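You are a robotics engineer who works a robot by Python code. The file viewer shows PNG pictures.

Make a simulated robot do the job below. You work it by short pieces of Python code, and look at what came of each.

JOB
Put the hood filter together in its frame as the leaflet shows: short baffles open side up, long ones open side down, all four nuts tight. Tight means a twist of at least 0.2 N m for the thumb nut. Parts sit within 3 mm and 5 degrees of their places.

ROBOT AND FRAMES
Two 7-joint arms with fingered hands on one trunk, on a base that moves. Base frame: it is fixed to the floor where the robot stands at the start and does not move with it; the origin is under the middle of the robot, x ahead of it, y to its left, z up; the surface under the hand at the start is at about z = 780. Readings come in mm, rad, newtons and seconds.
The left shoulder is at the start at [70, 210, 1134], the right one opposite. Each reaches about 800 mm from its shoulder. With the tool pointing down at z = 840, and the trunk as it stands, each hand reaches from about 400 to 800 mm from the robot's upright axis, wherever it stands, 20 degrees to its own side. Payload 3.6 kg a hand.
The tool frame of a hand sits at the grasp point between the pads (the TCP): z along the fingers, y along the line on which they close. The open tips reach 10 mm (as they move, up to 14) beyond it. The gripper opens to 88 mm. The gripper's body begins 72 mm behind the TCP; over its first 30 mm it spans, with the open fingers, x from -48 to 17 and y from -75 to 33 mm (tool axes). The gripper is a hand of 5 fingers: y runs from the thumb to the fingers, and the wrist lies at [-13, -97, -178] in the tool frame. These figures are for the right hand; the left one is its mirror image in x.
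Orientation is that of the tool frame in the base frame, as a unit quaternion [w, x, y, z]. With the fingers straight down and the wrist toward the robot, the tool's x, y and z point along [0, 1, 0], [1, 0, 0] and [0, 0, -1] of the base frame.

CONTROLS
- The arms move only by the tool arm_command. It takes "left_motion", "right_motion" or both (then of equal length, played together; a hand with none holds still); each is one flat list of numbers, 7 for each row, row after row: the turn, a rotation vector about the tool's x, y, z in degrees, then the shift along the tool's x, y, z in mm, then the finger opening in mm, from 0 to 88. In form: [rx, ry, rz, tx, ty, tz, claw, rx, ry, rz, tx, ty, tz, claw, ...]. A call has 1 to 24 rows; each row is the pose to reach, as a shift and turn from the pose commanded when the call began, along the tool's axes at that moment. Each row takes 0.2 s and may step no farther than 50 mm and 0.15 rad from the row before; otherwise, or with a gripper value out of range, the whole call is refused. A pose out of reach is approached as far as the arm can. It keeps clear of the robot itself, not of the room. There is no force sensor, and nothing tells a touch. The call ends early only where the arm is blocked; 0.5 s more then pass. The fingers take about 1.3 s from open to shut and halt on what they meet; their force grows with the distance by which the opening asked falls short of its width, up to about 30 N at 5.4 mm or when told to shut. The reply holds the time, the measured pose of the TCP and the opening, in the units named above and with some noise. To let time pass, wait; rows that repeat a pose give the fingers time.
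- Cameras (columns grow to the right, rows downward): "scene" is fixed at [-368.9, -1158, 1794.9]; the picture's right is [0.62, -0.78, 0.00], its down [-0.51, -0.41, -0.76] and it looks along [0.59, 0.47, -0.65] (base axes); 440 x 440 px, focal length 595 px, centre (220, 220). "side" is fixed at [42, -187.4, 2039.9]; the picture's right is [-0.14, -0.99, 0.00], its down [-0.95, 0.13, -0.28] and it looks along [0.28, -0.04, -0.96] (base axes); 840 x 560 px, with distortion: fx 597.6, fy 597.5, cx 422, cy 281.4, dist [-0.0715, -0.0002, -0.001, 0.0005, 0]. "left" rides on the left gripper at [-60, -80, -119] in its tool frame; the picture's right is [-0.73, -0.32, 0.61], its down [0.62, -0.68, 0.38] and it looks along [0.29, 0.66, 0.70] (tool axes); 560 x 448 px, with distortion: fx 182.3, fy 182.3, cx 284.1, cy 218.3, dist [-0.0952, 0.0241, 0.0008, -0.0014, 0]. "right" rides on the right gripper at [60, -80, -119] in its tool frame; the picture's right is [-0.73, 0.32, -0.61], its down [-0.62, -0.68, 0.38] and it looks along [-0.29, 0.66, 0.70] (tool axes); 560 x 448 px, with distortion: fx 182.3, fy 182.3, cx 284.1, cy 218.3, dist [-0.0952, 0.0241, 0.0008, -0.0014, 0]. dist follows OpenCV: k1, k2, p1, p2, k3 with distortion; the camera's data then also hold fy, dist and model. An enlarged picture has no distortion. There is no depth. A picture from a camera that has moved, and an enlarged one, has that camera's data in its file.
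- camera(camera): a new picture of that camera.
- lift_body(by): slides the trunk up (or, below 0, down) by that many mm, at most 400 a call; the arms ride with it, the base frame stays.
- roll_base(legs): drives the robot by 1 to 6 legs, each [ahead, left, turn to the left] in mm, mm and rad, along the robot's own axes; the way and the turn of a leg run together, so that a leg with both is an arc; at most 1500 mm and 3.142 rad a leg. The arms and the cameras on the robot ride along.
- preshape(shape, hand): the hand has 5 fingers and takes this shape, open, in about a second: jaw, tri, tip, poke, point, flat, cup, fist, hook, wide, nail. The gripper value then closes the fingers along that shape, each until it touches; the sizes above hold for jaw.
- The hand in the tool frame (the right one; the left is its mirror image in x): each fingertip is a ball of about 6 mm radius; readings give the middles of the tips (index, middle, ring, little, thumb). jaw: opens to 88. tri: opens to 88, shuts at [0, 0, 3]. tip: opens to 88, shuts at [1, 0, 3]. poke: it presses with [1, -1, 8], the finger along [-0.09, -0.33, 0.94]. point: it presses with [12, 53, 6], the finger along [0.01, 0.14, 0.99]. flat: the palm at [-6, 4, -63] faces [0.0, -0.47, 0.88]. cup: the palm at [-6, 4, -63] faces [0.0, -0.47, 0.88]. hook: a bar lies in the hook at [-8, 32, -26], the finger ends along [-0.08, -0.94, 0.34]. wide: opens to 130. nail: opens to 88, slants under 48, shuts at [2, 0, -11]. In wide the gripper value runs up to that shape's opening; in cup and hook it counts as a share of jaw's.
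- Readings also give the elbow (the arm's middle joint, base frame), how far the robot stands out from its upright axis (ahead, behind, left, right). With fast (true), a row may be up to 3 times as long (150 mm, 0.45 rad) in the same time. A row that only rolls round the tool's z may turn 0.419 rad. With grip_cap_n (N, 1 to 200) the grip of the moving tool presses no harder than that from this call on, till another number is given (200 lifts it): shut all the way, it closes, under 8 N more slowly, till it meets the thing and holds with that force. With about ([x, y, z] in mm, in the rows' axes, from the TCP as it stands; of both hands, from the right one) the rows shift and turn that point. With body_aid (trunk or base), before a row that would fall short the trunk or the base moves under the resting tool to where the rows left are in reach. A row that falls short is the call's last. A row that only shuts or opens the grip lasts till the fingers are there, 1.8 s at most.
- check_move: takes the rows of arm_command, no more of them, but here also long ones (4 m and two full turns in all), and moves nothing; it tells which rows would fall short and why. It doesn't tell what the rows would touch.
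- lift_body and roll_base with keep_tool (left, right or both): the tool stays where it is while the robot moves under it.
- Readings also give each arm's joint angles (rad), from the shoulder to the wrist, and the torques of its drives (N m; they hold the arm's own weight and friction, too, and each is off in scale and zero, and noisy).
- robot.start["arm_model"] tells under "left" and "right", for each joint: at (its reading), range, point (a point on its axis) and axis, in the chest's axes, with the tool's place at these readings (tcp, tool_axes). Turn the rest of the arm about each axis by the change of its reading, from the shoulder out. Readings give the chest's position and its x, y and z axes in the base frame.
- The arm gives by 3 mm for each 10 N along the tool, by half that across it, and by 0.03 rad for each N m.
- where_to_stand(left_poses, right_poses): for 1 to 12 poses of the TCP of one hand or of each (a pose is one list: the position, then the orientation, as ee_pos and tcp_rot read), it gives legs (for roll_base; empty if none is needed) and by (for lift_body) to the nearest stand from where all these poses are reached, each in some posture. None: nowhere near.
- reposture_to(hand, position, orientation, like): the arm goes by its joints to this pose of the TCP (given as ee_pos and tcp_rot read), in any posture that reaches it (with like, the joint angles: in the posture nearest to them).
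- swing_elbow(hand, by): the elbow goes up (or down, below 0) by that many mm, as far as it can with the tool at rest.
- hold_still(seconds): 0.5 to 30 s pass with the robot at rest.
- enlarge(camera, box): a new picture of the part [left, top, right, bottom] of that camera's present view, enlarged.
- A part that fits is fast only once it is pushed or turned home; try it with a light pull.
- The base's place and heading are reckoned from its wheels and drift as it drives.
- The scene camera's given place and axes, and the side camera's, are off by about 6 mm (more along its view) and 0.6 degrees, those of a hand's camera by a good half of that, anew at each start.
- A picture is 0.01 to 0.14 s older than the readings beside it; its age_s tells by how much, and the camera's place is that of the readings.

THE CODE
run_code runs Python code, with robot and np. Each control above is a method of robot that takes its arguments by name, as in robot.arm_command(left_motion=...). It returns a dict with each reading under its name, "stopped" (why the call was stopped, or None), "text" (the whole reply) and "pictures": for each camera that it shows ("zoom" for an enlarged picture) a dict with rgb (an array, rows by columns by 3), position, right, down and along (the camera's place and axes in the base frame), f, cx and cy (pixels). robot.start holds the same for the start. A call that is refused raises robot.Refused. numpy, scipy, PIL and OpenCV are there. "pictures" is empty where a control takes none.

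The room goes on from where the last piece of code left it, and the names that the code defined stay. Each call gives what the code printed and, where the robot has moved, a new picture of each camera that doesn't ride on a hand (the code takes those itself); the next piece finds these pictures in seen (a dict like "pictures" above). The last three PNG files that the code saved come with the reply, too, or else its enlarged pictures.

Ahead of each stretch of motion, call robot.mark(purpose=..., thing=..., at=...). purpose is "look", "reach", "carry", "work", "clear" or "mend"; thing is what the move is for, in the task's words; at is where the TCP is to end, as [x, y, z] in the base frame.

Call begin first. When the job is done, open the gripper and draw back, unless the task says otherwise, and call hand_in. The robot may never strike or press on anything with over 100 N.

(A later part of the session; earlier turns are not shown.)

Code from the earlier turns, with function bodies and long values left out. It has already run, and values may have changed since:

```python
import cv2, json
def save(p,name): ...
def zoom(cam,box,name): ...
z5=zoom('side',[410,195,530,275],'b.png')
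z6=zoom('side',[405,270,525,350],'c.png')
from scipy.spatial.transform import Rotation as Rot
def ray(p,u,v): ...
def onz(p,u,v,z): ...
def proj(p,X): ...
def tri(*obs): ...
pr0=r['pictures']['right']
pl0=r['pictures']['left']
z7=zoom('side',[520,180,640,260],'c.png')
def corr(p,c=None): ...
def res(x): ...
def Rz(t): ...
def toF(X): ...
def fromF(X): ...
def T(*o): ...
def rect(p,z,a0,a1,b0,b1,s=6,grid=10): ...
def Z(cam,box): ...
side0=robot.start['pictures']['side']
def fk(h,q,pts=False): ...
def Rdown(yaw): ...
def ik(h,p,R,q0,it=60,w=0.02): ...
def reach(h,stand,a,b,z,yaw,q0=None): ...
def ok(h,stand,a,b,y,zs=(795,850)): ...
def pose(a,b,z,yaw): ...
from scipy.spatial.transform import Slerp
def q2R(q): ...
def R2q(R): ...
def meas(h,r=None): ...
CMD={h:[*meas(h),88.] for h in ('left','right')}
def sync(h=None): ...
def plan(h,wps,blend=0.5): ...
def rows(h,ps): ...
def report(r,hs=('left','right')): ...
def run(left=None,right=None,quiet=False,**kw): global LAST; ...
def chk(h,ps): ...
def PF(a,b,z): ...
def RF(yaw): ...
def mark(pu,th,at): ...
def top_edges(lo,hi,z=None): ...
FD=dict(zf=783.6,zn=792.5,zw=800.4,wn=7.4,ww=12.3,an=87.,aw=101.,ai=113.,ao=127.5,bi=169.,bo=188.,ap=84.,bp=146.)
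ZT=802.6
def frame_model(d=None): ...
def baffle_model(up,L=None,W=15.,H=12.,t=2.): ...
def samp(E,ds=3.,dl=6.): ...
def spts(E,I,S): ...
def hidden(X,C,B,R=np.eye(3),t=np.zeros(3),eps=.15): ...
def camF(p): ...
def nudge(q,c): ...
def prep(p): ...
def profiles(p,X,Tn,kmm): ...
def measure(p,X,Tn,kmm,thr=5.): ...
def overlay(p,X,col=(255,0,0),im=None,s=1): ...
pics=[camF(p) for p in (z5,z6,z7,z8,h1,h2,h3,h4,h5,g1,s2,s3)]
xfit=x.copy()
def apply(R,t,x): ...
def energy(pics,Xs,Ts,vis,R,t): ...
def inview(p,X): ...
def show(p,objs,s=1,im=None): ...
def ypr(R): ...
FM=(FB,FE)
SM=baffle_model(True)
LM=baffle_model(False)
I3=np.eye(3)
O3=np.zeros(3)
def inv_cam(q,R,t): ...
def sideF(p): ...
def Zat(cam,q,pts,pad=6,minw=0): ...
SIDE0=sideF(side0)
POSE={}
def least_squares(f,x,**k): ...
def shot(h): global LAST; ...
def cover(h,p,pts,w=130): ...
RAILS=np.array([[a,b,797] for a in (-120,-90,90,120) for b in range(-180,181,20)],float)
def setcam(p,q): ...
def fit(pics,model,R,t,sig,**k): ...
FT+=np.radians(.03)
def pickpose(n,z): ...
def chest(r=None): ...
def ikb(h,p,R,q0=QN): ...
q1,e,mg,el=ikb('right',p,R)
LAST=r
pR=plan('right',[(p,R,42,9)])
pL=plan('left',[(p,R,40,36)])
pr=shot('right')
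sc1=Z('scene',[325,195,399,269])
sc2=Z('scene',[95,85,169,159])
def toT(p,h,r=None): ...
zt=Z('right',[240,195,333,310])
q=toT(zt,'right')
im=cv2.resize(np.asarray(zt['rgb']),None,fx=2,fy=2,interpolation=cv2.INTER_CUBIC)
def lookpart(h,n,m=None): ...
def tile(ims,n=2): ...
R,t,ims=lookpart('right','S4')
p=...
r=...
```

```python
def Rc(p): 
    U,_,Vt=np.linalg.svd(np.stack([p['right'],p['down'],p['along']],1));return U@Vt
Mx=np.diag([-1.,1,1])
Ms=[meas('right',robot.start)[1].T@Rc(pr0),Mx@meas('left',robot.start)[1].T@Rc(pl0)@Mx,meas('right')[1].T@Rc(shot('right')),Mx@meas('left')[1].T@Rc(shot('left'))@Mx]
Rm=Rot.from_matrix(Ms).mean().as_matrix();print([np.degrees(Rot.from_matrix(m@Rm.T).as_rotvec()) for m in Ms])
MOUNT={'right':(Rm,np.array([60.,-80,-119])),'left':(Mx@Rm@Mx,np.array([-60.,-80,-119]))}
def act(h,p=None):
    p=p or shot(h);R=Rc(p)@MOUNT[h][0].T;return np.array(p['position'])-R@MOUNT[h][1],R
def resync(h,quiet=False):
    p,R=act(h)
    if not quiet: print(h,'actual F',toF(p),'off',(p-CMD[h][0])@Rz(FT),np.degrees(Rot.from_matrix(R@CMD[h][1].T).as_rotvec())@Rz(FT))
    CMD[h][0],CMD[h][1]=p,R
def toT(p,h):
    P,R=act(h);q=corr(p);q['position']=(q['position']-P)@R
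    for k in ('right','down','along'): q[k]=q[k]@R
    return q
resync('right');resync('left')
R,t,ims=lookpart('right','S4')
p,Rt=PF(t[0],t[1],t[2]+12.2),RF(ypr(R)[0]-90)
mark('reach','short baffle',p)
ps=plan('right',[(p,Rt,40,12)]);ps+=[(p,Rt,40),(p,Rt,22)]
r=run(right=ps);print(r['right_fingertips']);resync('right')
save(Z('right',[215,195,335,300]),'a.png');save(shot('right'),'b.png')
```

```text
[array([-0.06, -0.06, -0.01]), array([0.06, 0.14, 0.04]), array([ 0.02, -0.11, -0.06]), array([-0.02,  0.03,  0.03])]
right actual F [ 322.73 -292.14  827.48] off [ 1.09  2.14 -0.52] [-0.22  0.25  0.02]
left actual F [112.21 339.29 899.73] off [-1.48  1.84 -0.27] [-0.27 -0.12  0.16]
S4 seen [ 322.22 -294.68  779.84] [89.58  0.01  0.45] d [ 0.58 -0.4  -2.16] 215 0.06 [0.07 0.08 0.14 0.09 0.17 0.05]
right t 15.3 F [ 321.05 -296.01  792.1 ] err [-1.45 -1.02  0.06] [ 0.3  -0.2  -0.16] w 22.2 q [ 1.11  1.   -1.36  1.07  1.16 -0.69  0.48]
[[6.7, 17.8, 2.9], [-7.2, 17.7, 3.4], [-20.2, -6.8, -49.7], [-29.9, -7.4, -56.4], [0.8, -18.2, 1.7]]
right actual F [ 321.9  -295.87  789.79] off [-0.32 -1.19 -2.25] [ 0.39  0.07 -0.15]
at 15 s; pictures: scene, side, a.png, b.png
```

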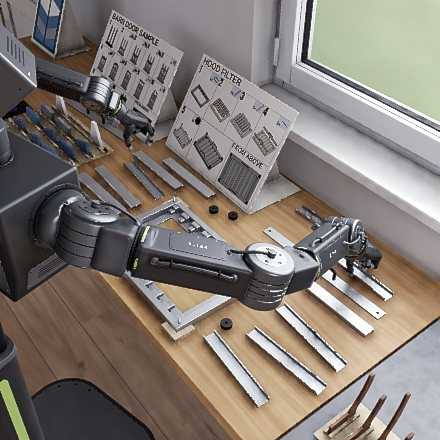

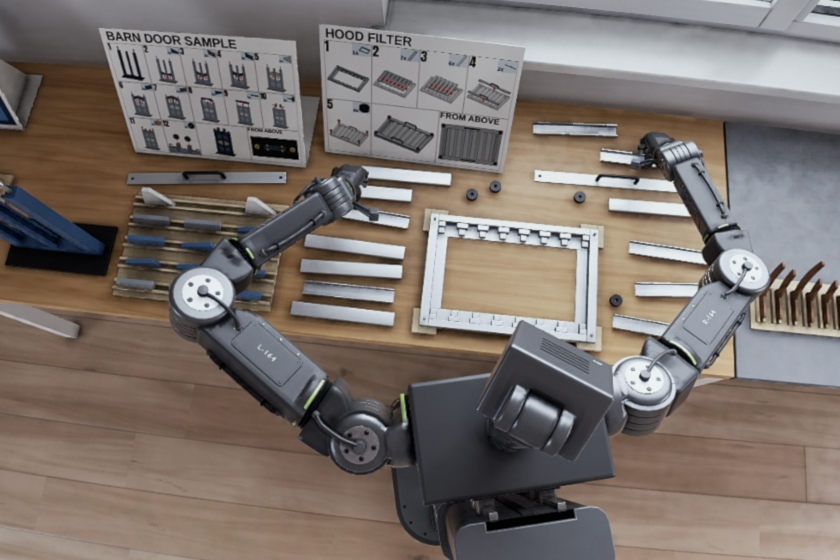

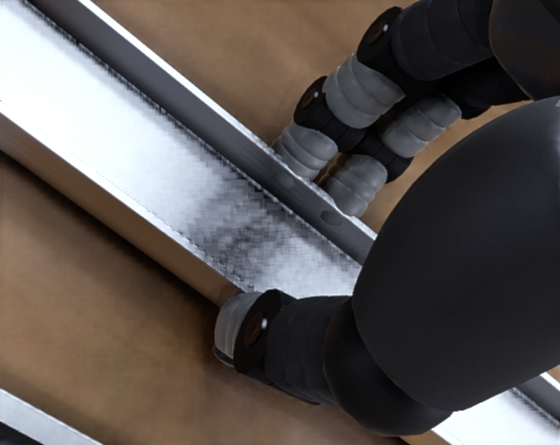

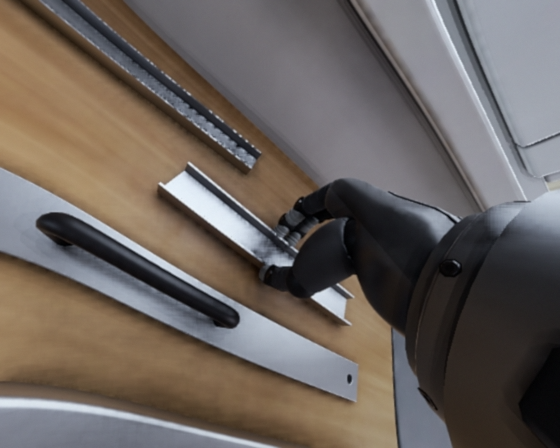

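```python
HELD={}
def held(h,m,R0=None,t0=None,coarse=[(3,1.5),(2,1),(3,1),0,0,0],sig=[4,3,4,4,3,3],occ=()):
    """pose of the held part in the tool frame"""
    if R0 is None: R0,t0=HELD[h][:2]
    p=shot(h);q=toT(p,h);L=m[0][:,1,0].max()
    zs=[setcam(z,q) for z in cover(h,q,np.array([[x,y,6] for x in np.linspace(-L-6,L+6,15) for y in (-20,20)])@R0.T+t0,130)]
    R,t,inf=fit(zs,m,R0,t0,sig,coarse=coarse,ks=(2,1.5,1.1,.8,.6),occ=[(THUMB[h],I3,O3)]+list(occ))
    HELD[h]=(R,t,m);print('in hand',t,'rot',np.degrees(Rot.from_matrix(R@FLIP.T).as_rotvec()),inf['n'],inf['med'],inf['sd'])
    return zs,[show(z,[(m,R,t)]) for z in zs]
FLIP=np.diag([1.,-1,-1])
_tb=np.array([[(-9,-36,-16),(9,-13,6)],[(-10,-46,-45),(10,-22,-14)],[(-16,-52,-90),(16,-16,-42)]],float)
THUMB={'right':_tb,'left':_tb}
zs,ims=held('right',SM,FLIP,np.array([0,0,12.2]));save(tile(ims),'a.png')
```

```text
in hand [-0.27 -1.45 10.97] rot [ 0.59 -0.34  0.5 ] 157 0.05 [0.24 0.36 0.54 0.25 0.39 0.28]
at 15 s; pictures: a.png
```

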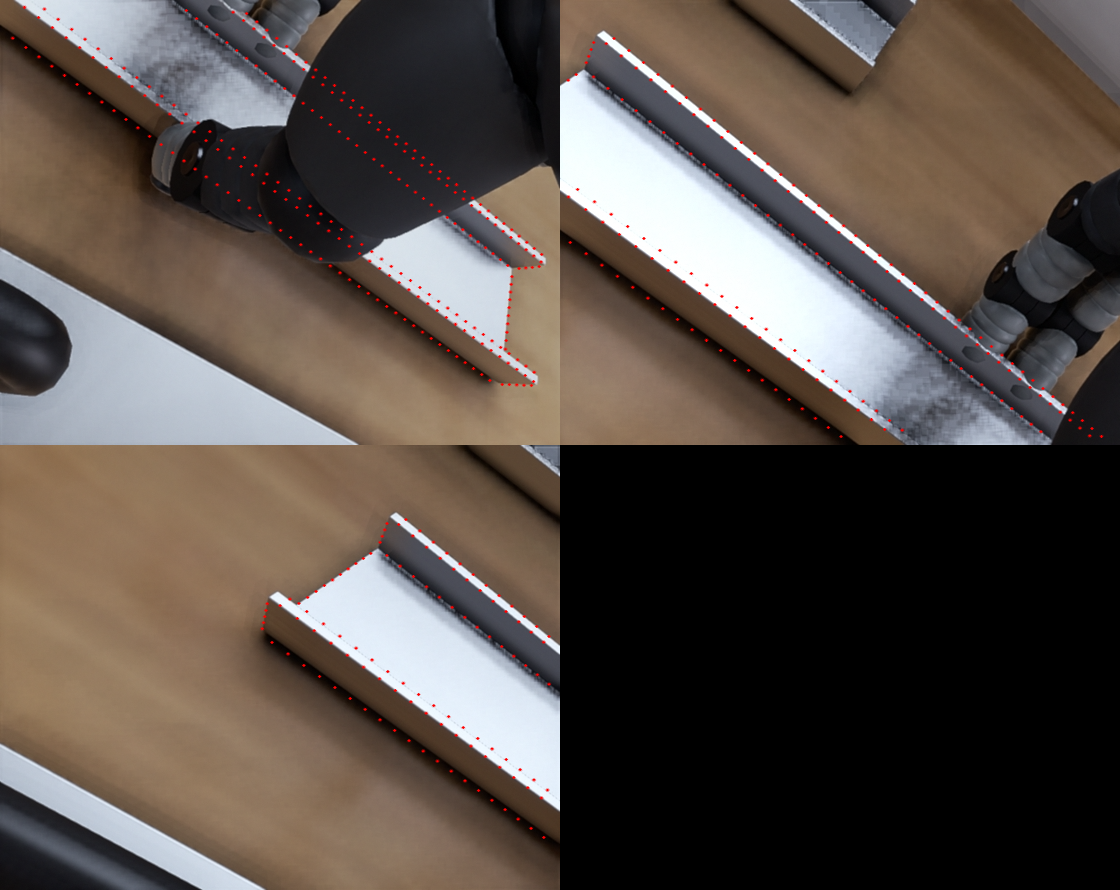

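```python
def tool_for(h,Rd,td):
    Rh,th=HELD[h][:2];R=Rd@Rh.T;return fromF(np.array(td,float)-R@th),Rz(FT)@R
RD={'right':Rz(np.pi),'left':Rz(0)}
def carry_plan(h,b,zh,g=22,zc=862):
    p0,R0,_=CMD[h];p,R=tool_for(h,RD[h],[0,b,zh])
    up=p0.copy();up[2]=zc-15;over=p.copy();over[2]=zc-12
    sl=Slerp([0,1],Rot.from_matrix([R0,R]));mid=(up+over)/2;mid[2]=zc+12
    return plan(h,[(p0+[0,0,10],R0,g,10),(up,R0,g,28),(mid,sl(.5).as_matrix(),g,42),(over,R,g,42),(p,R,g,16)],blend=.6)
ps=carry_plan('right',0,807);chk('right',ps)
mark('carry','short baffle',tool_for('right',RD['right'],[0,0,784.5])[0])
r=run(right=ps);resync('right')
zs,ims=held('right',SM);save(tile(ims),'a.png');save(shot('right'),'b.png')
```

```text
right 17 every row is in reach
right fingertips at the last pose, as now bent (base frame): [[386.0, -405.0, 815.0], [399.0, -408.0, 815.0], [407.0, -435.0, 869.0], [416.0, -438.0, 874.0], [383.0, -443.0, 816.0]]
right t 20.1 F [ -1.83  -0.19 819.2 ] err [-1.93 -1.1   1.21] [-0.41 -0.1  -0.02] w 23.6 q [ 1.07  1.06 -1.49  2.19  1.32 -0.79 -0.26]
right actual F [  0.99  -0.3  818.16] off [ 1.21 -1.64  0.17] [-0.4  -0.23 -0.12]
in hand [ 0.95  1.04 15.64] rot [-1.26 -0.01 -0.01] 212 0.09 [0.2  0.3  0.45 0.23 0.42 0.27]
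at 20 s; pictures: scene, side, a.png, b.png
```

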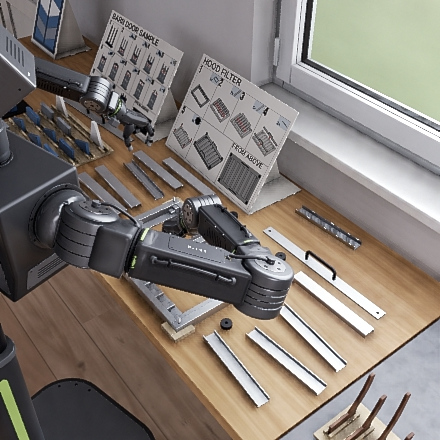

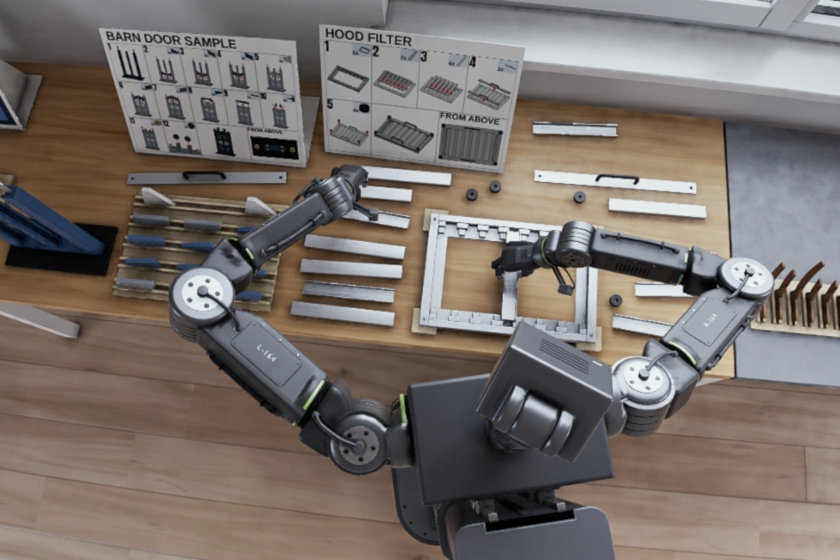

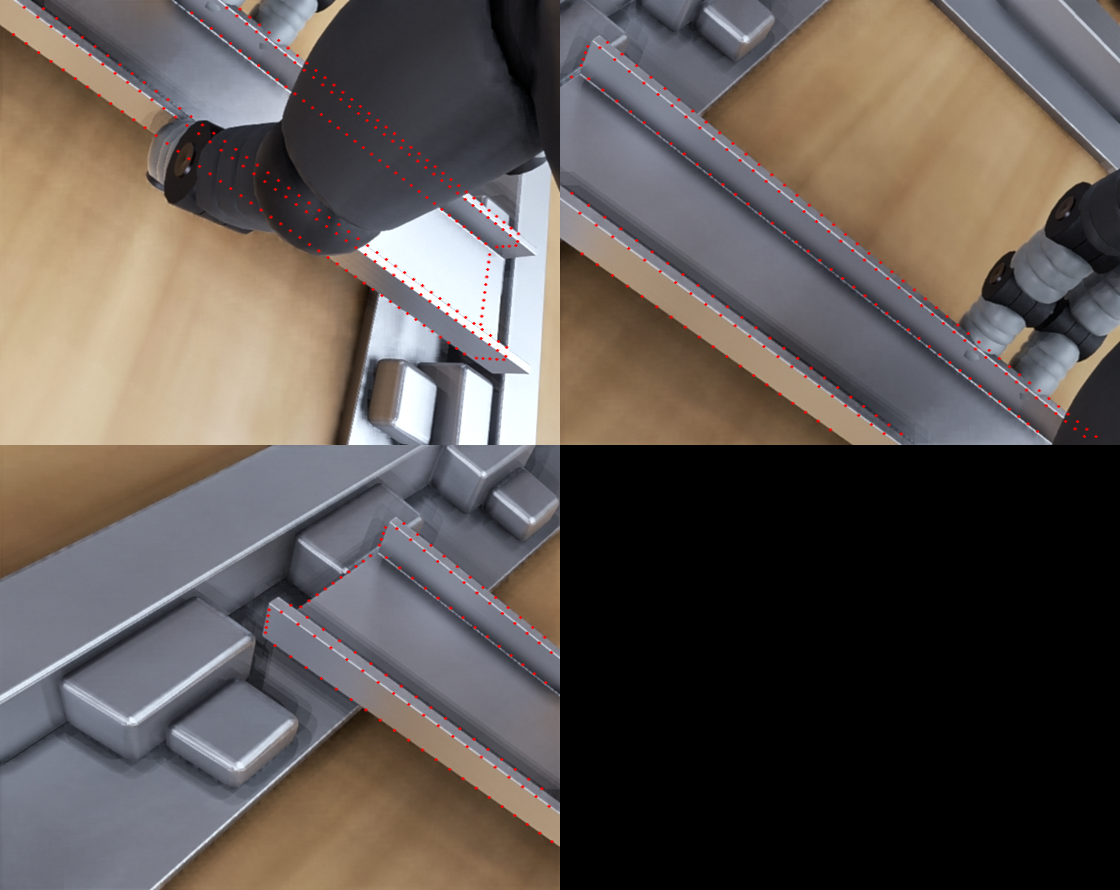

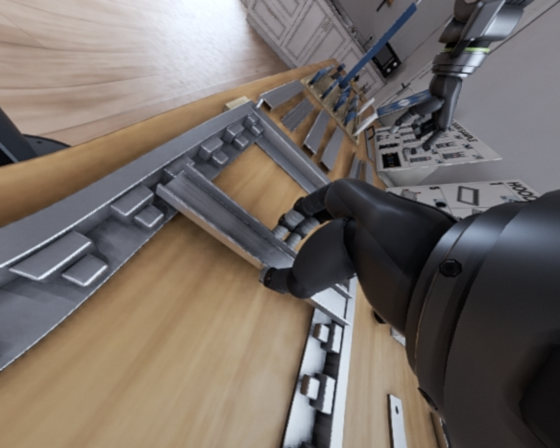

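```python
def score(pics,model,R,t,occ=(),ds=1.,dl=5):
    B,E=model;Xs,Ts=spts(E,*samp(E,ds,dl));X=Xs@R.T+t;tot=0;n=0
    for p in pics:
        v=inview(p,X);i=np.where(v)[0];hd=hidden(X[i],p['position'],B,R,t)
        for o in occ: hd|=hidden(X[i],p['position'],*o)
        i=i[~hd]
        if not len(i): continue
        uv,nm,sc,ins,off,G,br=profiles(p,X[i],Ts[i]@R.T,1.0)
        g=G[:,16:25].max(1);tot+=((g/(g+8))*(g/(G.max(1)+1e-6))*ins).sum();n+=ins.sum()
    return tot/max(n,1)
def mfit(pics,m,R0,t0,sig,starts,occ=(),ks=(2.5,1.6,1.1,.8,.6)):
    out=[]
    for s_ in starts:
        R1,t1=apply(R0,t0,np.array(s_,float));R,t,inf=fit(pics,m,R1,t1,sig,ks=ks,occ=occ,ds=1.2,dl=6);out.append((score(pics,m,R,t,occ),R,t,inf))
    out.sort(key=lambda o:-o[0]);return out
ST=[(0,0,0,0,0,0),(0,0,1.5,0,0,0),(0,0,-1.5,0,0,0),(0,1.2,0,0,0,0),(0,-1.2,0,0,0,0),(0,0,1,0,1,0),(0,0,1,0,-1,0),(1.5,0,1,0,0,0),(-1.5,0,1,0,0,0)]
def held(h,m,R0=None,t0=None,starts=ST,sig=[4,3,4,4,3,3],verbose=False):
    if R0 is None: R0,t0=HELD[h][:2]
    p=shot(h);q=toT(p,h);L=m[0][:,1,0].max()
    zs=[setcam(z,q) for z in cover(h,q,np.array([[x,y,6] for x in np.linspace(-L-8,L+8,15) for y in (-21,21)])@R0.T+t0,130)]
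    o=mfit(zs,m,R0,t0,sig,starts,occ=[(THUMB[h],I3,O3)])
    for sc,R,t,inf in o[:len(o) if verbose else 3]: print('in hand %.3f'%sc,t,'rot',np.degrees(Rot.from_matrix(R@FLIP.T).as_rotvec()),inf['n'],inf['med'])
    sc,R,t,inf=o[0];HELD[h]=(R,t,m)
    return zs,[show(z,[(m,R,t)]) for z in zs]
zs,ims=held('right',SM,FLIP,np.array([-.27,-1.45,10.97]),verbose=True);save(tile(ims),'a.png')
```

```text
in hand 0.742 [ 0.96  0.39 14.72] rot [-0.94 -0.76  0.51] 204 0.07
in hand 0.741 [ 0.96  0.42 14.76] rot [-0.96 -0.73  0.5 ] 204 0.07
in hand 0.741 [ 0.95  0.35 14.67] rot [-1.04 -0.78  0.53] 204 0.07
in hand 0.741 [ 0.99  0.22 14.49] rot [-1.   -0.93  0.64] 204 0.07
in hand 0.740 [ 0.98  0.33 14.64] rot [-1.11 -0.83  0.57] 204 0.07
in hand 0.738 [ 0.97  0.36 14.69] rot [-1.18 -0.78  0.53] 204 0.08
in hand 0.738 [ 0.96  0.36 14.69] rot [-1.18 -0.78  0.53] 204 0.08
in hand 0.737 [ 0.96  0.33 14.65] rot [-1.18 -0.79  0.54] 204 0.08
in hand 0.731 [ 0.93  0.45 14.8 ] rot [-1.35 -0.67  0.44] 204 0.07
at 20 s; pictures: a.png
```

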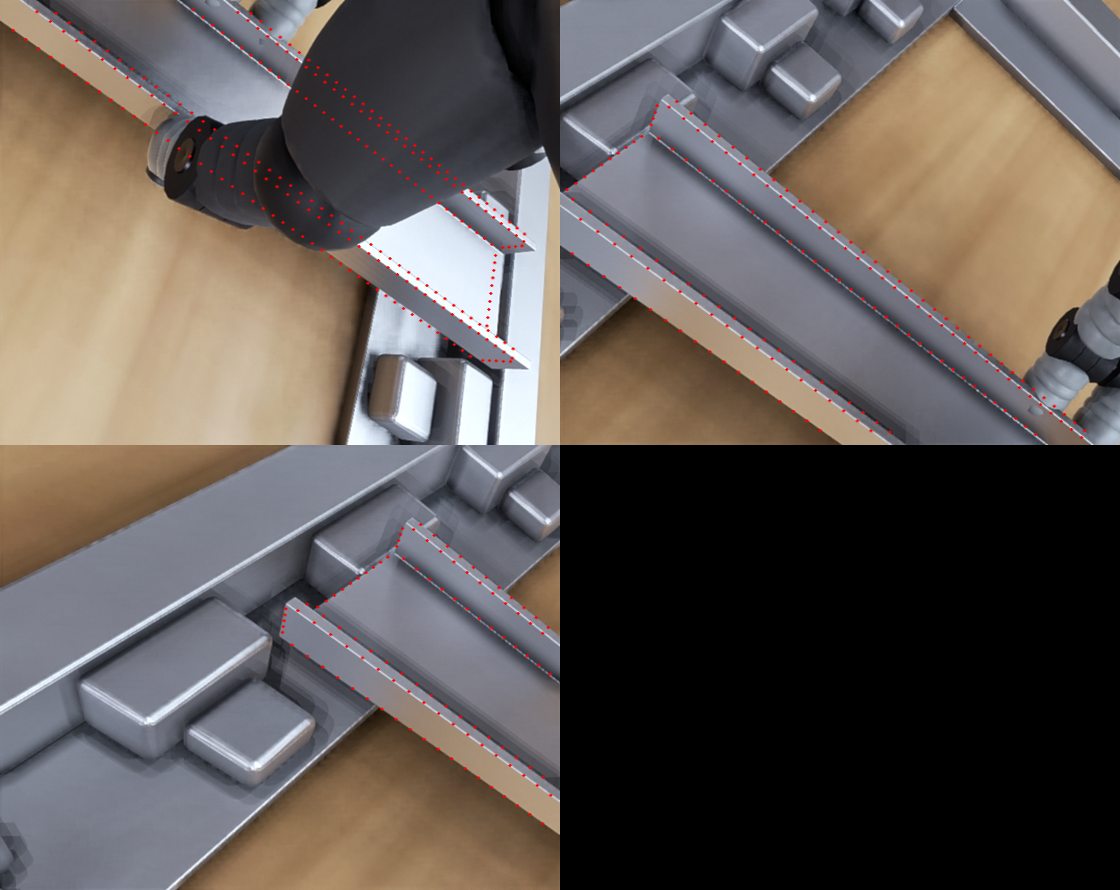

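```python
_poly=np.array([(257,268),(268,260),(290,266),(294,254),(300,246),(288,244),(275,237),(274,224),(280,212),(295,198),(330,180),(345,176),(460,205),(560,150),(560,448),(438,448),(413,400),(403,337),(378,317),(360,297),(352,281),(331,290),(319,296),(305,303),(285,297),(261,289)],float)
MASK={}
for h in ('right','left'):
    m_=np.zeros((448,560),np.uint8);pp=_poly.copy()
    if h=='left': pp[:,0]=568.2-pp[:,0];pp[pp[:,0]<10,0]=0
    cv2.fillPoly(m_,[pp.astype(np.int32)],1);MASK[h]=cv2.dilate(m_,np.ones((3,3),np.uint8))>0
INTR={k:pr0[k] for k in ('f','fy','cx','cy','dist')}
def inview(p,X):
    uv=proj(p,X);Hh,Ww=p['rgb'].shape[:2]
    v=((X-p['position'])@p['along']>20)&(uv[:,0]>6)&(uv[:,0]<Ww-7)&(uv[:,1]>6)&(uv[:,1]<Hh-7)
    if p.get('cam') in MASK and v.any():
        u0=proj(dict(p,**INTR),X[v]);ii=np.clip(u0.round().astype(int),0,[559,447]);v[np.where(v)[0][MASK[p['cam']][ii[:,1],ii[:,0]]]]=False
    return v
THUMB={h:np.array([[(0,0,-500),(1,1,-499)]],float) for h in ('left','right')}
zs,ims=held('right',SM,FLIP,np.array([-.27,-1.45,10.97]),verbose=True);save(tile(ims),'a.png')
PLACED={}
def scene_occ(): return [(m[0],R,t) for m,R,t in PLACED.values()]
def locate(h,w=150,coarse=None,extra=()):
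    """true tool pose in the frame's coordinates, from the frame seen in the hand camera"""
    p=shot(h);q=camF(p);P,Rt=act(h,p);Pf,Rf=toF(P),Rz(FT).T@Rt
    occ=scene_occ()+list(extra)
    if h in HELD: occ.append((HELD[h][2][0]+np.array([[-1,-1,-1],[1,1,1]]),Rf@HELD[h][0],Pf+Rf@HELD[h][1]))
    X=RAILS[inview(q,RAILS)];zs=[setcam(z,q) for z in cover(h,q,X,w)]
    out=[]
    for s_ in [(0,0,0),(1.5,1.5,0),(-1.5,-1.5,0),(1.5,-1.5,0),(-1.5,1.5,0)]:
        R,t,inf=fit(zs,FM,I3,np.array(s_,float),[5,5,4,.6,.6,.6],ks=(3.5,2.2,1.5,1.1,.8),occ=occ,ds=4,dl=4);out.append((score(zs,FM,R,t,occ,ds=4,dl=4),R,t,inf))
    out.sort(key=lambda o:-o[0]);sc,R,t,inf=out[0]
    print('frame seen: scores',[round(o[0],3) for o in out],'shift',R@[0,0,795]+t-[0,0,795],'rot',np.degrees(Rot.from_matrix(R).as_rotvec()),inf['n'],inf['med'],inf['sd'])
    return R,t,R.T@(Pf-t),R.T@Rf,zs
Rs,ts,Pt,Rt,zs=locate('right')
Rb,tb=Rt@HELD['right'][0],Pt+Rt@HELD['right'][1];print('baffle in F',tb,np.degrees(Rot.from_matrix(Rb@RD['right'].T).as_rotvec()))
save(tile([show(z,[(FM,Rs,ts),(SM,Rs@Rb,Rs@tb+ts)]) for z in zs[:6]]),'b.png')
zz=sideF(Zat('side',SIDE0,[[-125,0,810],[125,0,810]]));save(show(zz,[(FM,I3,O3),(SM,Rb,tb)],s=1.5),'c.png')
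```

```text
in hand 0.752 [ 0.94 -0.59 13.2 ] rot [-0.38 -1.55  1.  ] 253 0.08
in hand 0.751 [ 0.93 -0.6  13.18] rot [-0.37 -1.55  0.99] 256 0.08
in hand 0.751 [ 0.92 -0.6  13.18] rot [-0.37 -1.54  0.99] 253 0.08
in hand 0.750 [ 0.92 -0.61 13.18] rot [-0.36 -1.53  0.99] 254 0.08
in hand 0.750 [ 0.92 -0.61 13.17] rot [-0.35 -1.53  0.99] 253 0.08
in hand 0.750 [ 0.92 -0.61 13.18] rot [-0.34 -1.53  0.99] 254 0.09
in hand 0.750 [ 0.92 -0.6  13.18] rot [-0.35 -1.54  0.99] 253 0.08
in hand 0.750 [ 0.93 -0.6  13.18] rot [-0.35 -1.54  0.99] 253 0.08
in hand 0.667 [ 1.21 -0.81 11.9 ] rot [-1.55 -2.79  1.35] 246 0.11
frame seen: scores [np.float64(0.698), np.float64(0.693), np.float64(0.629), np.float64(0.616), np.float64(0.602)] shift [ 0.2  -3.67 -0.4 ] rot [-0.2   0.32 -0.06] 658 0.15 [0.04 0.04 0.04 0.03 0.04 0.01]
baffle in F [ -0.23   2.78 805.36] [ 0.78 -1.77 -0.57]
at 20 s; pictures: a.png, b.png, c.png
```

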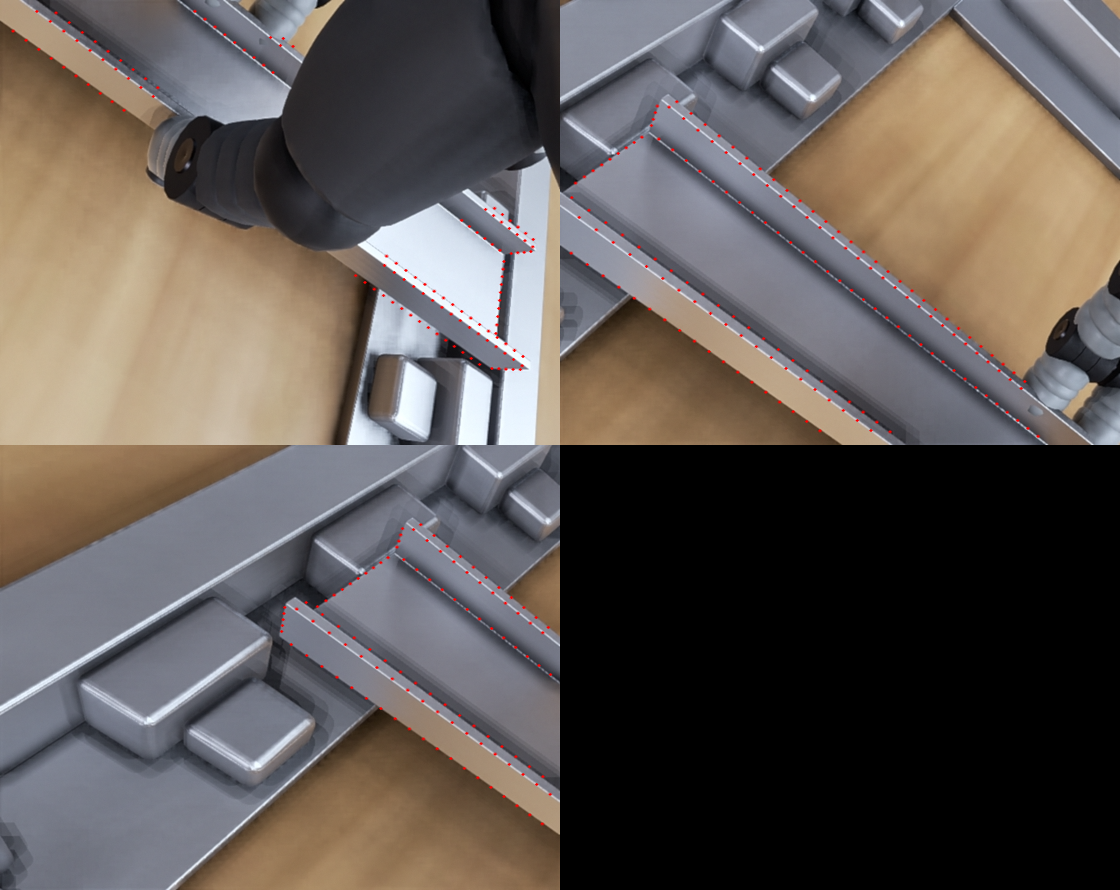

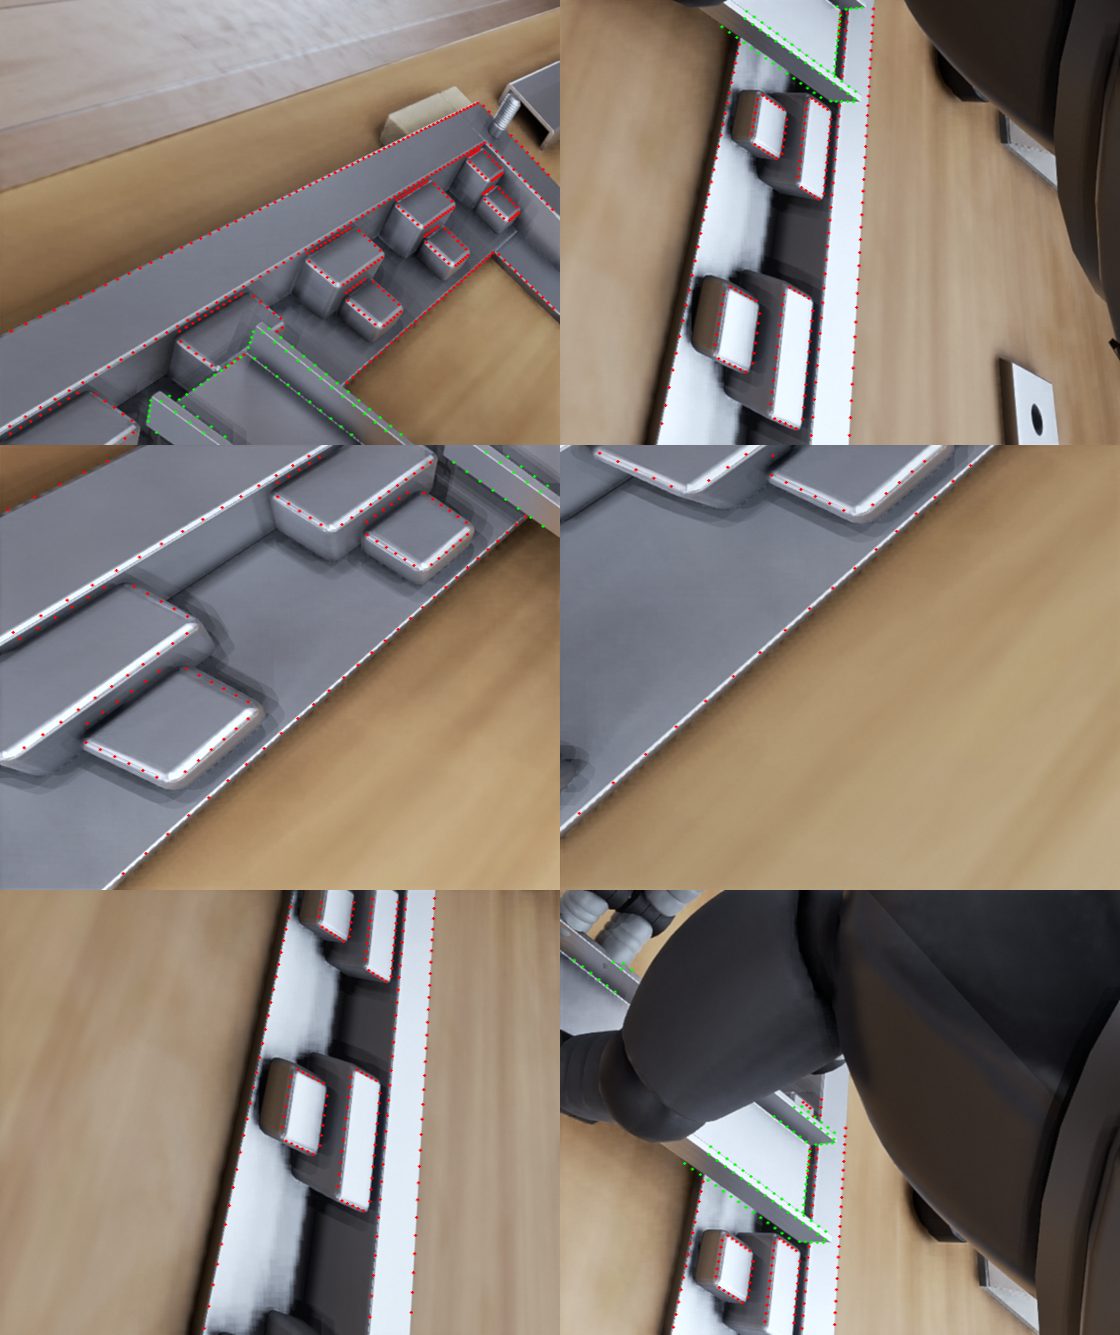

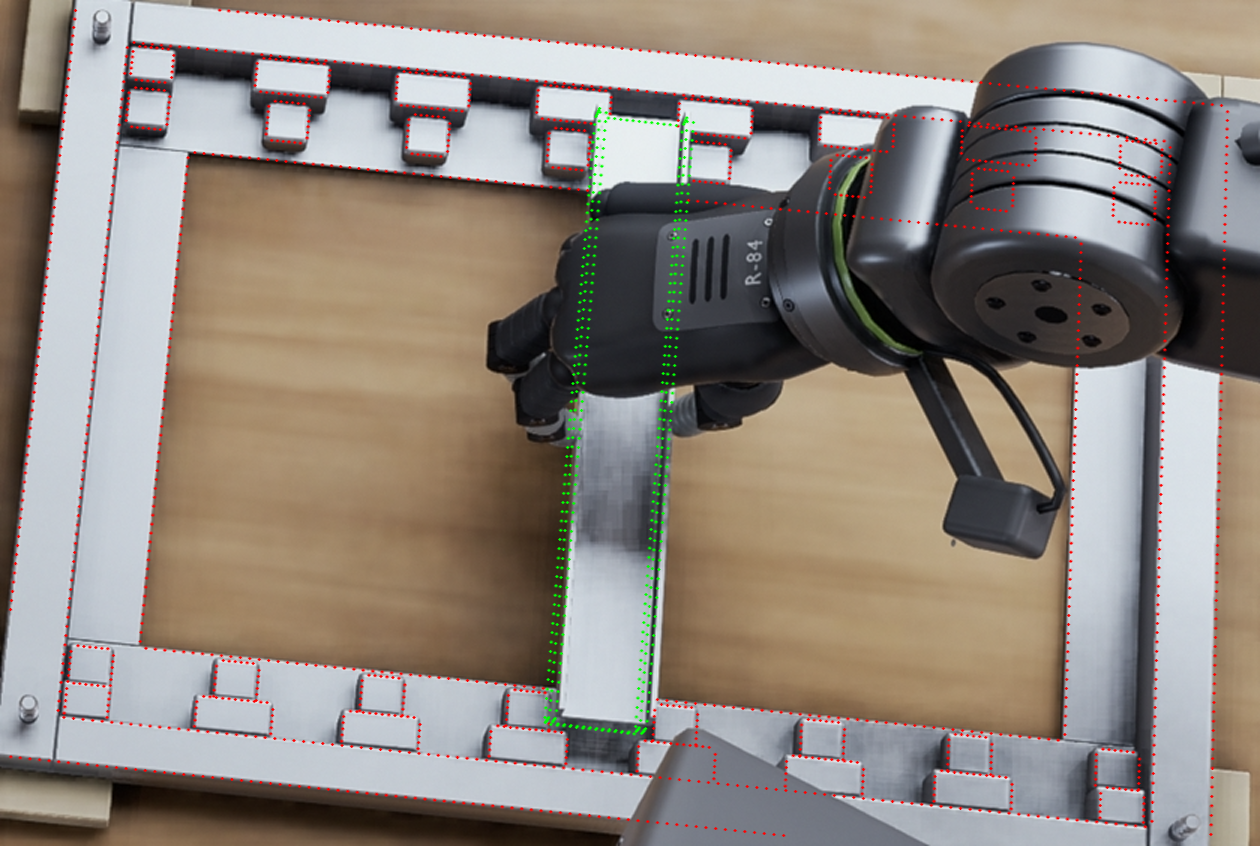

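```python
def side_zooms(b,z=805,a=105):
    return [sideF(Zat('side',SIDE0,[[0,b,z],[s*a,b,z]])) for s in (1,)]+[sideF(Zat('side',SIDE0,[[0,b,z],[-a,b,z]]))]
def hand_zooms(h,q,m,R,t,w=120):
    L=m[0][:,1,0].max();X=np.array([[x,y,6] for x in np.linspace(-L-8,L+8,21) for y in (-21,21)])@R.T+t
    return [setcam(z,q) for z in cover(h,q,X[inview(q,X)],w)]
qh=inv_cam(camF(shot('right')),Rs,ts)
hz=hand_zooms('right',qh,SM,Rb,tb);sz=side_zooms(0)
Rh0,th0=FLIP,np.array([-.27,-1.45,10.97])
o=mfit(hz+sz,SM,Rt@Rh0,Pt+Rt@th0,[4,4,4,3,3,3],ST)
for sc,R,t,inf in o: print('%.3f'%sc,t,np.degrees(Rot.from_matrix(R@RD['right'].T).as_rotvec()),inf['n'],inf['med'],'in hand',Rt.T@(t-Pt),np.degrees(Rot.from_matrix(Rt.T@R@FLIP.T).as_rotvec()))
sc,Rb,tb,inf=o[0]
def crop(p,X,objs,s=3,r=(90,70)):
    u,v=proj(p,np.array(X,float))[0];im=show(p,objs,s=s);im=cv2.copyMakeBorder(im,600,600,600,600,0)
    u=int(np.clip(u*s,-300,im.shape[1]-900))+600;v=int(np.clip(v*s,-300,im.shape[0]-900))+600;return im[v-r[1]*3:v+r[1]*3,u-r[0]*3:u+r[0]*3]
ob=[(FM,I3,O3),(SM,Rb,tb)]
save(tile([crop(sz[0],tb+[95,0,0],ob),crop(sz[1],tb+[-95,0,0],ob)]),'a.png');save(tile([show(z,ob) for z in hz]),'b.png')
```

```text
0.558 [  1.29   1.78 806.84] [ 0.14 -0.26  0.35] 476 0.14 in hand [-0.57 -1.59 11.73] [ 0.25 -0.04  0.09]
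0.556 [  1.24   1.79 806.83] [ 0.24 -0.3   0.35] 472 0.14 in hand [-0.52 -1.58 11.74] [ 0.16 -0.08  0.09]
0.556 [  1.24   1.8  806.8 ] [ 0.27 -0.3   0.34] 474 0.13 in hand [-0.53 -1.57 11.76] [ 0.12 -0.08  0.09]
0.554 [  1.31   1.75 806.91] [-0.16 -0.21  0.35] 473 0.14 in hand [-0.59 -1.62 11.66] [0.55 0.01 0.08]
0.553 [  1.32   1.74 806.91] [-0.17 -0.2   0.35] 475 0.14 in hand [-0.6  -1.63 11.65] [0.56 0.02 0.08]
0.553 [  1.32   1.74 806.9 ] [-0.19 -0.2   0.35] 472 0.14 in hand [-0.6  -1.62 11.66] [0.58 0.02 0.08]
0.553 [  1.32   1.74 806.9 ] [-0.17 -0.21  0.35] 472 0.14 in hand [-0.6  -1.62 11.67] [0.56 0.01 0.09]
0.553 [  1.32   1.74 806.91] [-0.18 -0.2   0.35] 473 0.14 in hand [-0.6  -1.63 11.66] [0.57 0.02 0.09]
0.544 [  1.37   1.58 806.67] [-0.83 -0.3   0.38] 438 0.16 in hand [-0.65 -1.79 11.89] [ 1.23 -0.07  0.05]
at 20 s; pictures: a.png, b.png
```

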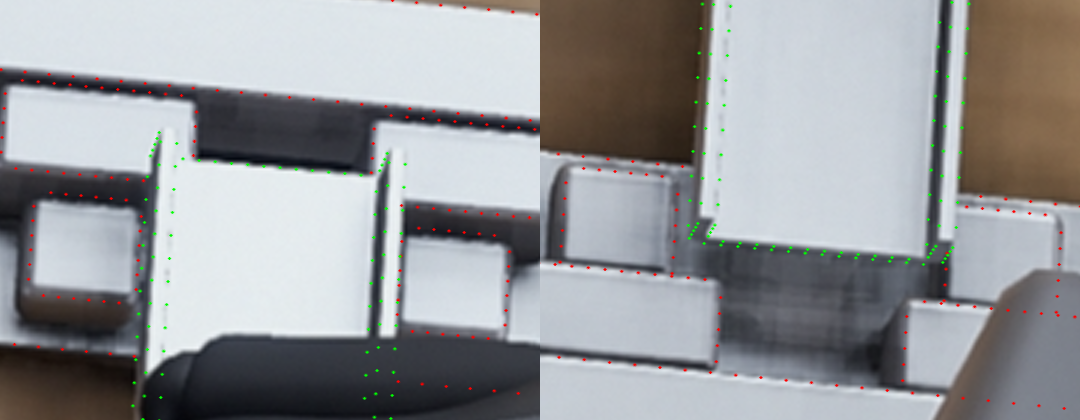

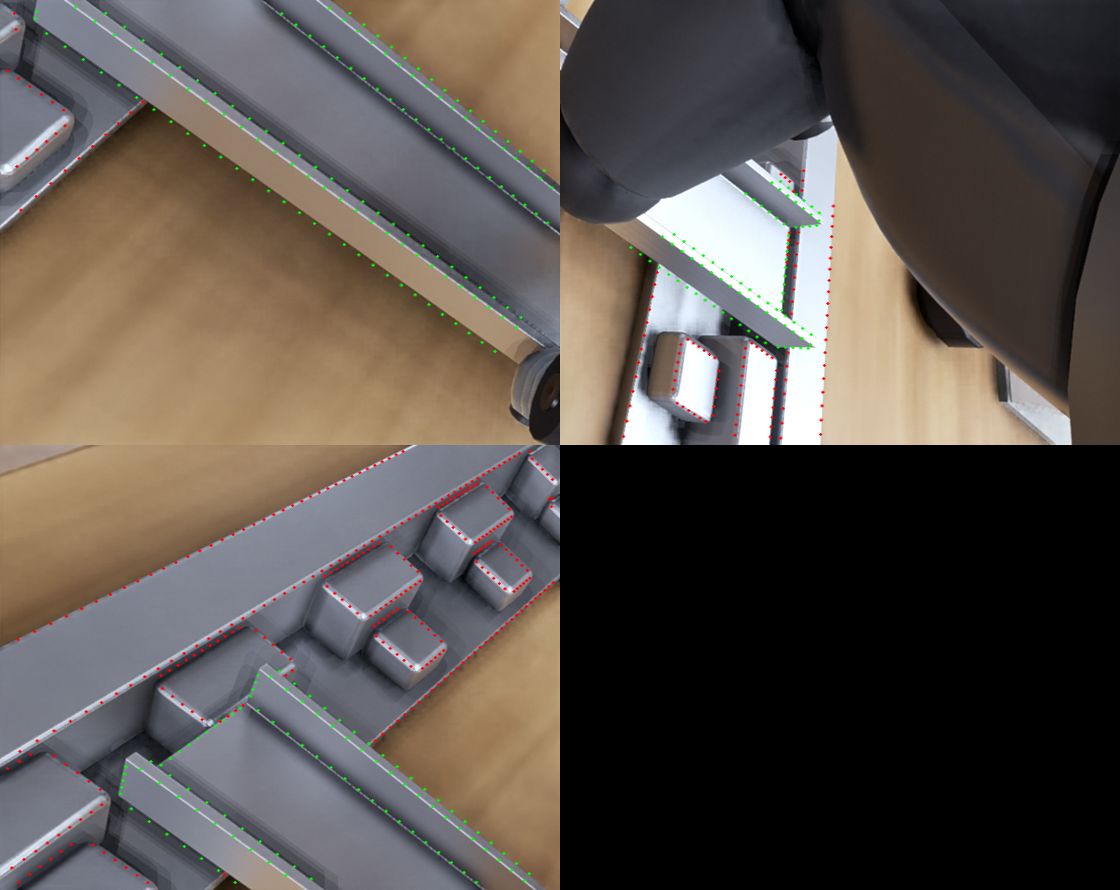

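```python
FD.update(an2=100.6,aw2=112.6)
def frame_model(d=None):
    d=FD if d is None else d;g=type('o',(),d);B=[];E=[]
    for s in (1,-1):
        def bx(a0,a1,b0,b1,z1): 
            a=sorted((s*a0,s*a1));return ((a[0],b0,781.),(a[1],b1,z1))
        B+=[bx(g.ai,g.ao,-g.bo,g.bo,ZT),bx(g.ap,g.ai,-g.bi,g.bi,g.zf)]
        b=sorted((s*g.bi,s*g.bo));B.append(((-g.ao,b[0],781.),(g.ao,b[1],ZT)))
        b=sorted((s*g.bp,s*g.bi));B.append(((-g.ai,b[0],781.),(g.ai,b[1],g.zf)))
        for c in (-161,-115,-69,-23,23,69,115,161):
            n=bx(g.an,g.an2,c-g.wn,c+g.wn,g.zn);w=g.ww if abs(c)<150 else g.wn;W=bx(g.aw,g.aw2,c-w,c+w,g.zw)
            B+=[n,W];E+=top_edges(*n)+top_edges(*W)
        for t in (1,-1): B.append(((s*114-3,t*178-3,ZT),(s*114+3,t*178+3,818.5)))
    E+=top_edges((-g.ao,-g.bo,0),(g.ao,g.bo,ZT))+top_edges((-g.ai,-g.bi,0),(g.ai,g.bi,ZT))+top_edges((-g.ap,-g.bp,0),(g.ap,g.bp,g.zf))
    return np.array(B,float),np.array(E,float)
fz=[setcam(z,qh) for z in zs];sall=[sideF(p) for p in (z5,z6,z7)]+[sideF(Z('side',b)) for b in ([410,200,550,293],[410,265,550,358])]
old=[nudge(p,xfit[18:24]) for p in pics[4:9]]
groups=[fz,sall,old];keys=list(FD);x=np.r_[np.zeros(18),[FD[k] for k in keys]];xp=x.copy();I,S=samp(frame_model()[1],3,4)
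for kmm in (1.6,1.2,1.,.8):
    B,E=frame_model(dict(zip(keys,x[18:])));X,Tn=spts(E,I,S);M=[]
    for gi,g in enumerate(groups):
        for p in g:
            q=nudge(p,x[6*gi:6*gi+6]);okk,tg,nm,sc,w=measure(q,X,Tn,kmm);okk&=~hidden(X,q['position'],B)&inview(q,X)
            if gi<2: okk&=~hidden(X,q['position'],SM[0]+[[-1,-1,-1],[1,1,1]],Rb,tb)
            M.append((p,gi,okk,tg[okk],nm[okk],sc[okk],w[okk]))
    def rs(x):
        X,_=spts(frame_model(dict(zip(keys,x[18:])))[1],I,S)
        return np.concatenate([((proj(nudge(p,x[6*ci:6*ci+6]),X[o])-tg)*nm).sum(1)/sc*w/.3 for p,ci,o,tg,nm,sc,w in M]+[(x-xp)/np.r_[[3,3,3,.5,.5,.5,.02,.02,.3,.2,.2,.2,3,3,3,.2,.2,.2],np.ones(len(keys))*2]])
    s=least_squares(rs,x,loss='soft_l1');x=s.x;print(kmm,len(s.fun),np.median(np.abs(s.fun))*.3)
print(x[:18].reshape(3,6));print(dict(zip(keys,x[18:].round(2).tolist())))
FD.update(dict(zip(keys,x[18:])));FM=frame_model();FB,FE=FM
_q=nudge(SIDE0,x[6:12]);SIDE={k:_q[k] for k in ('position','right','down','along')};SIDE0=sideF(side0)
qh=nudge(qh,x[:6]);hz=[setcam(z,qh) for z in hz];sz=[sideF(z) for z in sz]
y=np.r_[np.zeros(6),100,15,12,2];yp=y.copy();I,S=samp(SM[1],1.2,4)
def bm(y): 
    B,E=baffle_model(True,*y[6:]);return B+[0,0,12-y[8]],E+[0,0,12-y[8]]
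for kmm in (1.6,1.2,.9,.7):
    B,E=bm(y);R,t=apply(Rb,tb,y);X,Tn=spts(E,I,S);X=X@R.T+t;M=[]
    for p in hz+sz:
        okk,tg,nm,sc,w=measure(p,X,Tn@R.T,kmm);okk&=~hidden(X,p['position'],B,R,t)&inview(p,X);M.append((p,okk,tg[okk],nm[okk],sc[okk],w[okk]))
    def rs(y):
        R,t=apply(Rb,tb,y);X=spts(bm(y)[1],I,S)[0]@R.T+t
        return np.concatenate([((proj(p,X[o])-tg)*nm).sum(1)/sc*w/.2 for p,o,tg,nm,sc,w in M]+[(y-yp)/2])
    s=least_squares(rs,y,loss='cauchy');y=s.x;print(y,np.median(np.abs(s.fun))*.2)
R,t=apply(Rb,tb,y);print(t,np.degrees(Rot.from_matrix(R@RD['right'].T).as_rotvec()))
ob=[(FM,I3,O3),(bm(y),R,t)]
save(tile([crop(sz[0],tb+[95,0,0],ob),crop(sz[1],tb+[-95,0,0],ob)]),'a.png');save(tile([show(z,ob) for z in hz]),'b.png')
```

```text
1.6 4257 0.12078129138774851
1.2 4288 0.11457222435544127
1.0 4276 0.10343314517177249
0.8 4255 0.1026120162748191
[[-0.34 -0.73  0.04 -0.09  0.07 -0.04]
 [-0.    0.   -1.78 -0.01 -0.   -0.05]
 [ 1.2   0.28 -0.23  0.02 -0.13  0.06]]
{'zf': 783.83, 'zn': 793.93, 'zw': 800.25, 'wn': 6.39, 'ww': 11.75, 'an': 88.32, 'aw': 101.97, 'ai': 113.68, 'ao': 127.74, 'bi': 169.67, 'bo': 187.87, 'ap': 84.38, 'bp': 146.53, 'an2': 100.15, 'aw2': 113.02}
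[-0.23 -0.13  0.23 -0.58  0.15  0.08 99.99 14.8  11.21  1.72] 0.18056528027732632
[ -0.21  -0.13   0.28  -0.57   0.17   0.09 100.01  14.77  11.24   1.68] 0.15501015170783985
[ -0.17  -0.09   0.29  -0.51   0.18   0.07 100.04  14.74  11.28   1.62] 0.12450902020957261
[ -0.16  -0.08   0.31  -0.49   0.2    0.08 100.05  14.73  11.3    1.59] 0.10580986253220535
[  1.13   1.7  807.15] [-0.35 -0.07  0.42]
at 20 s; pictures: a.png, b.png
```

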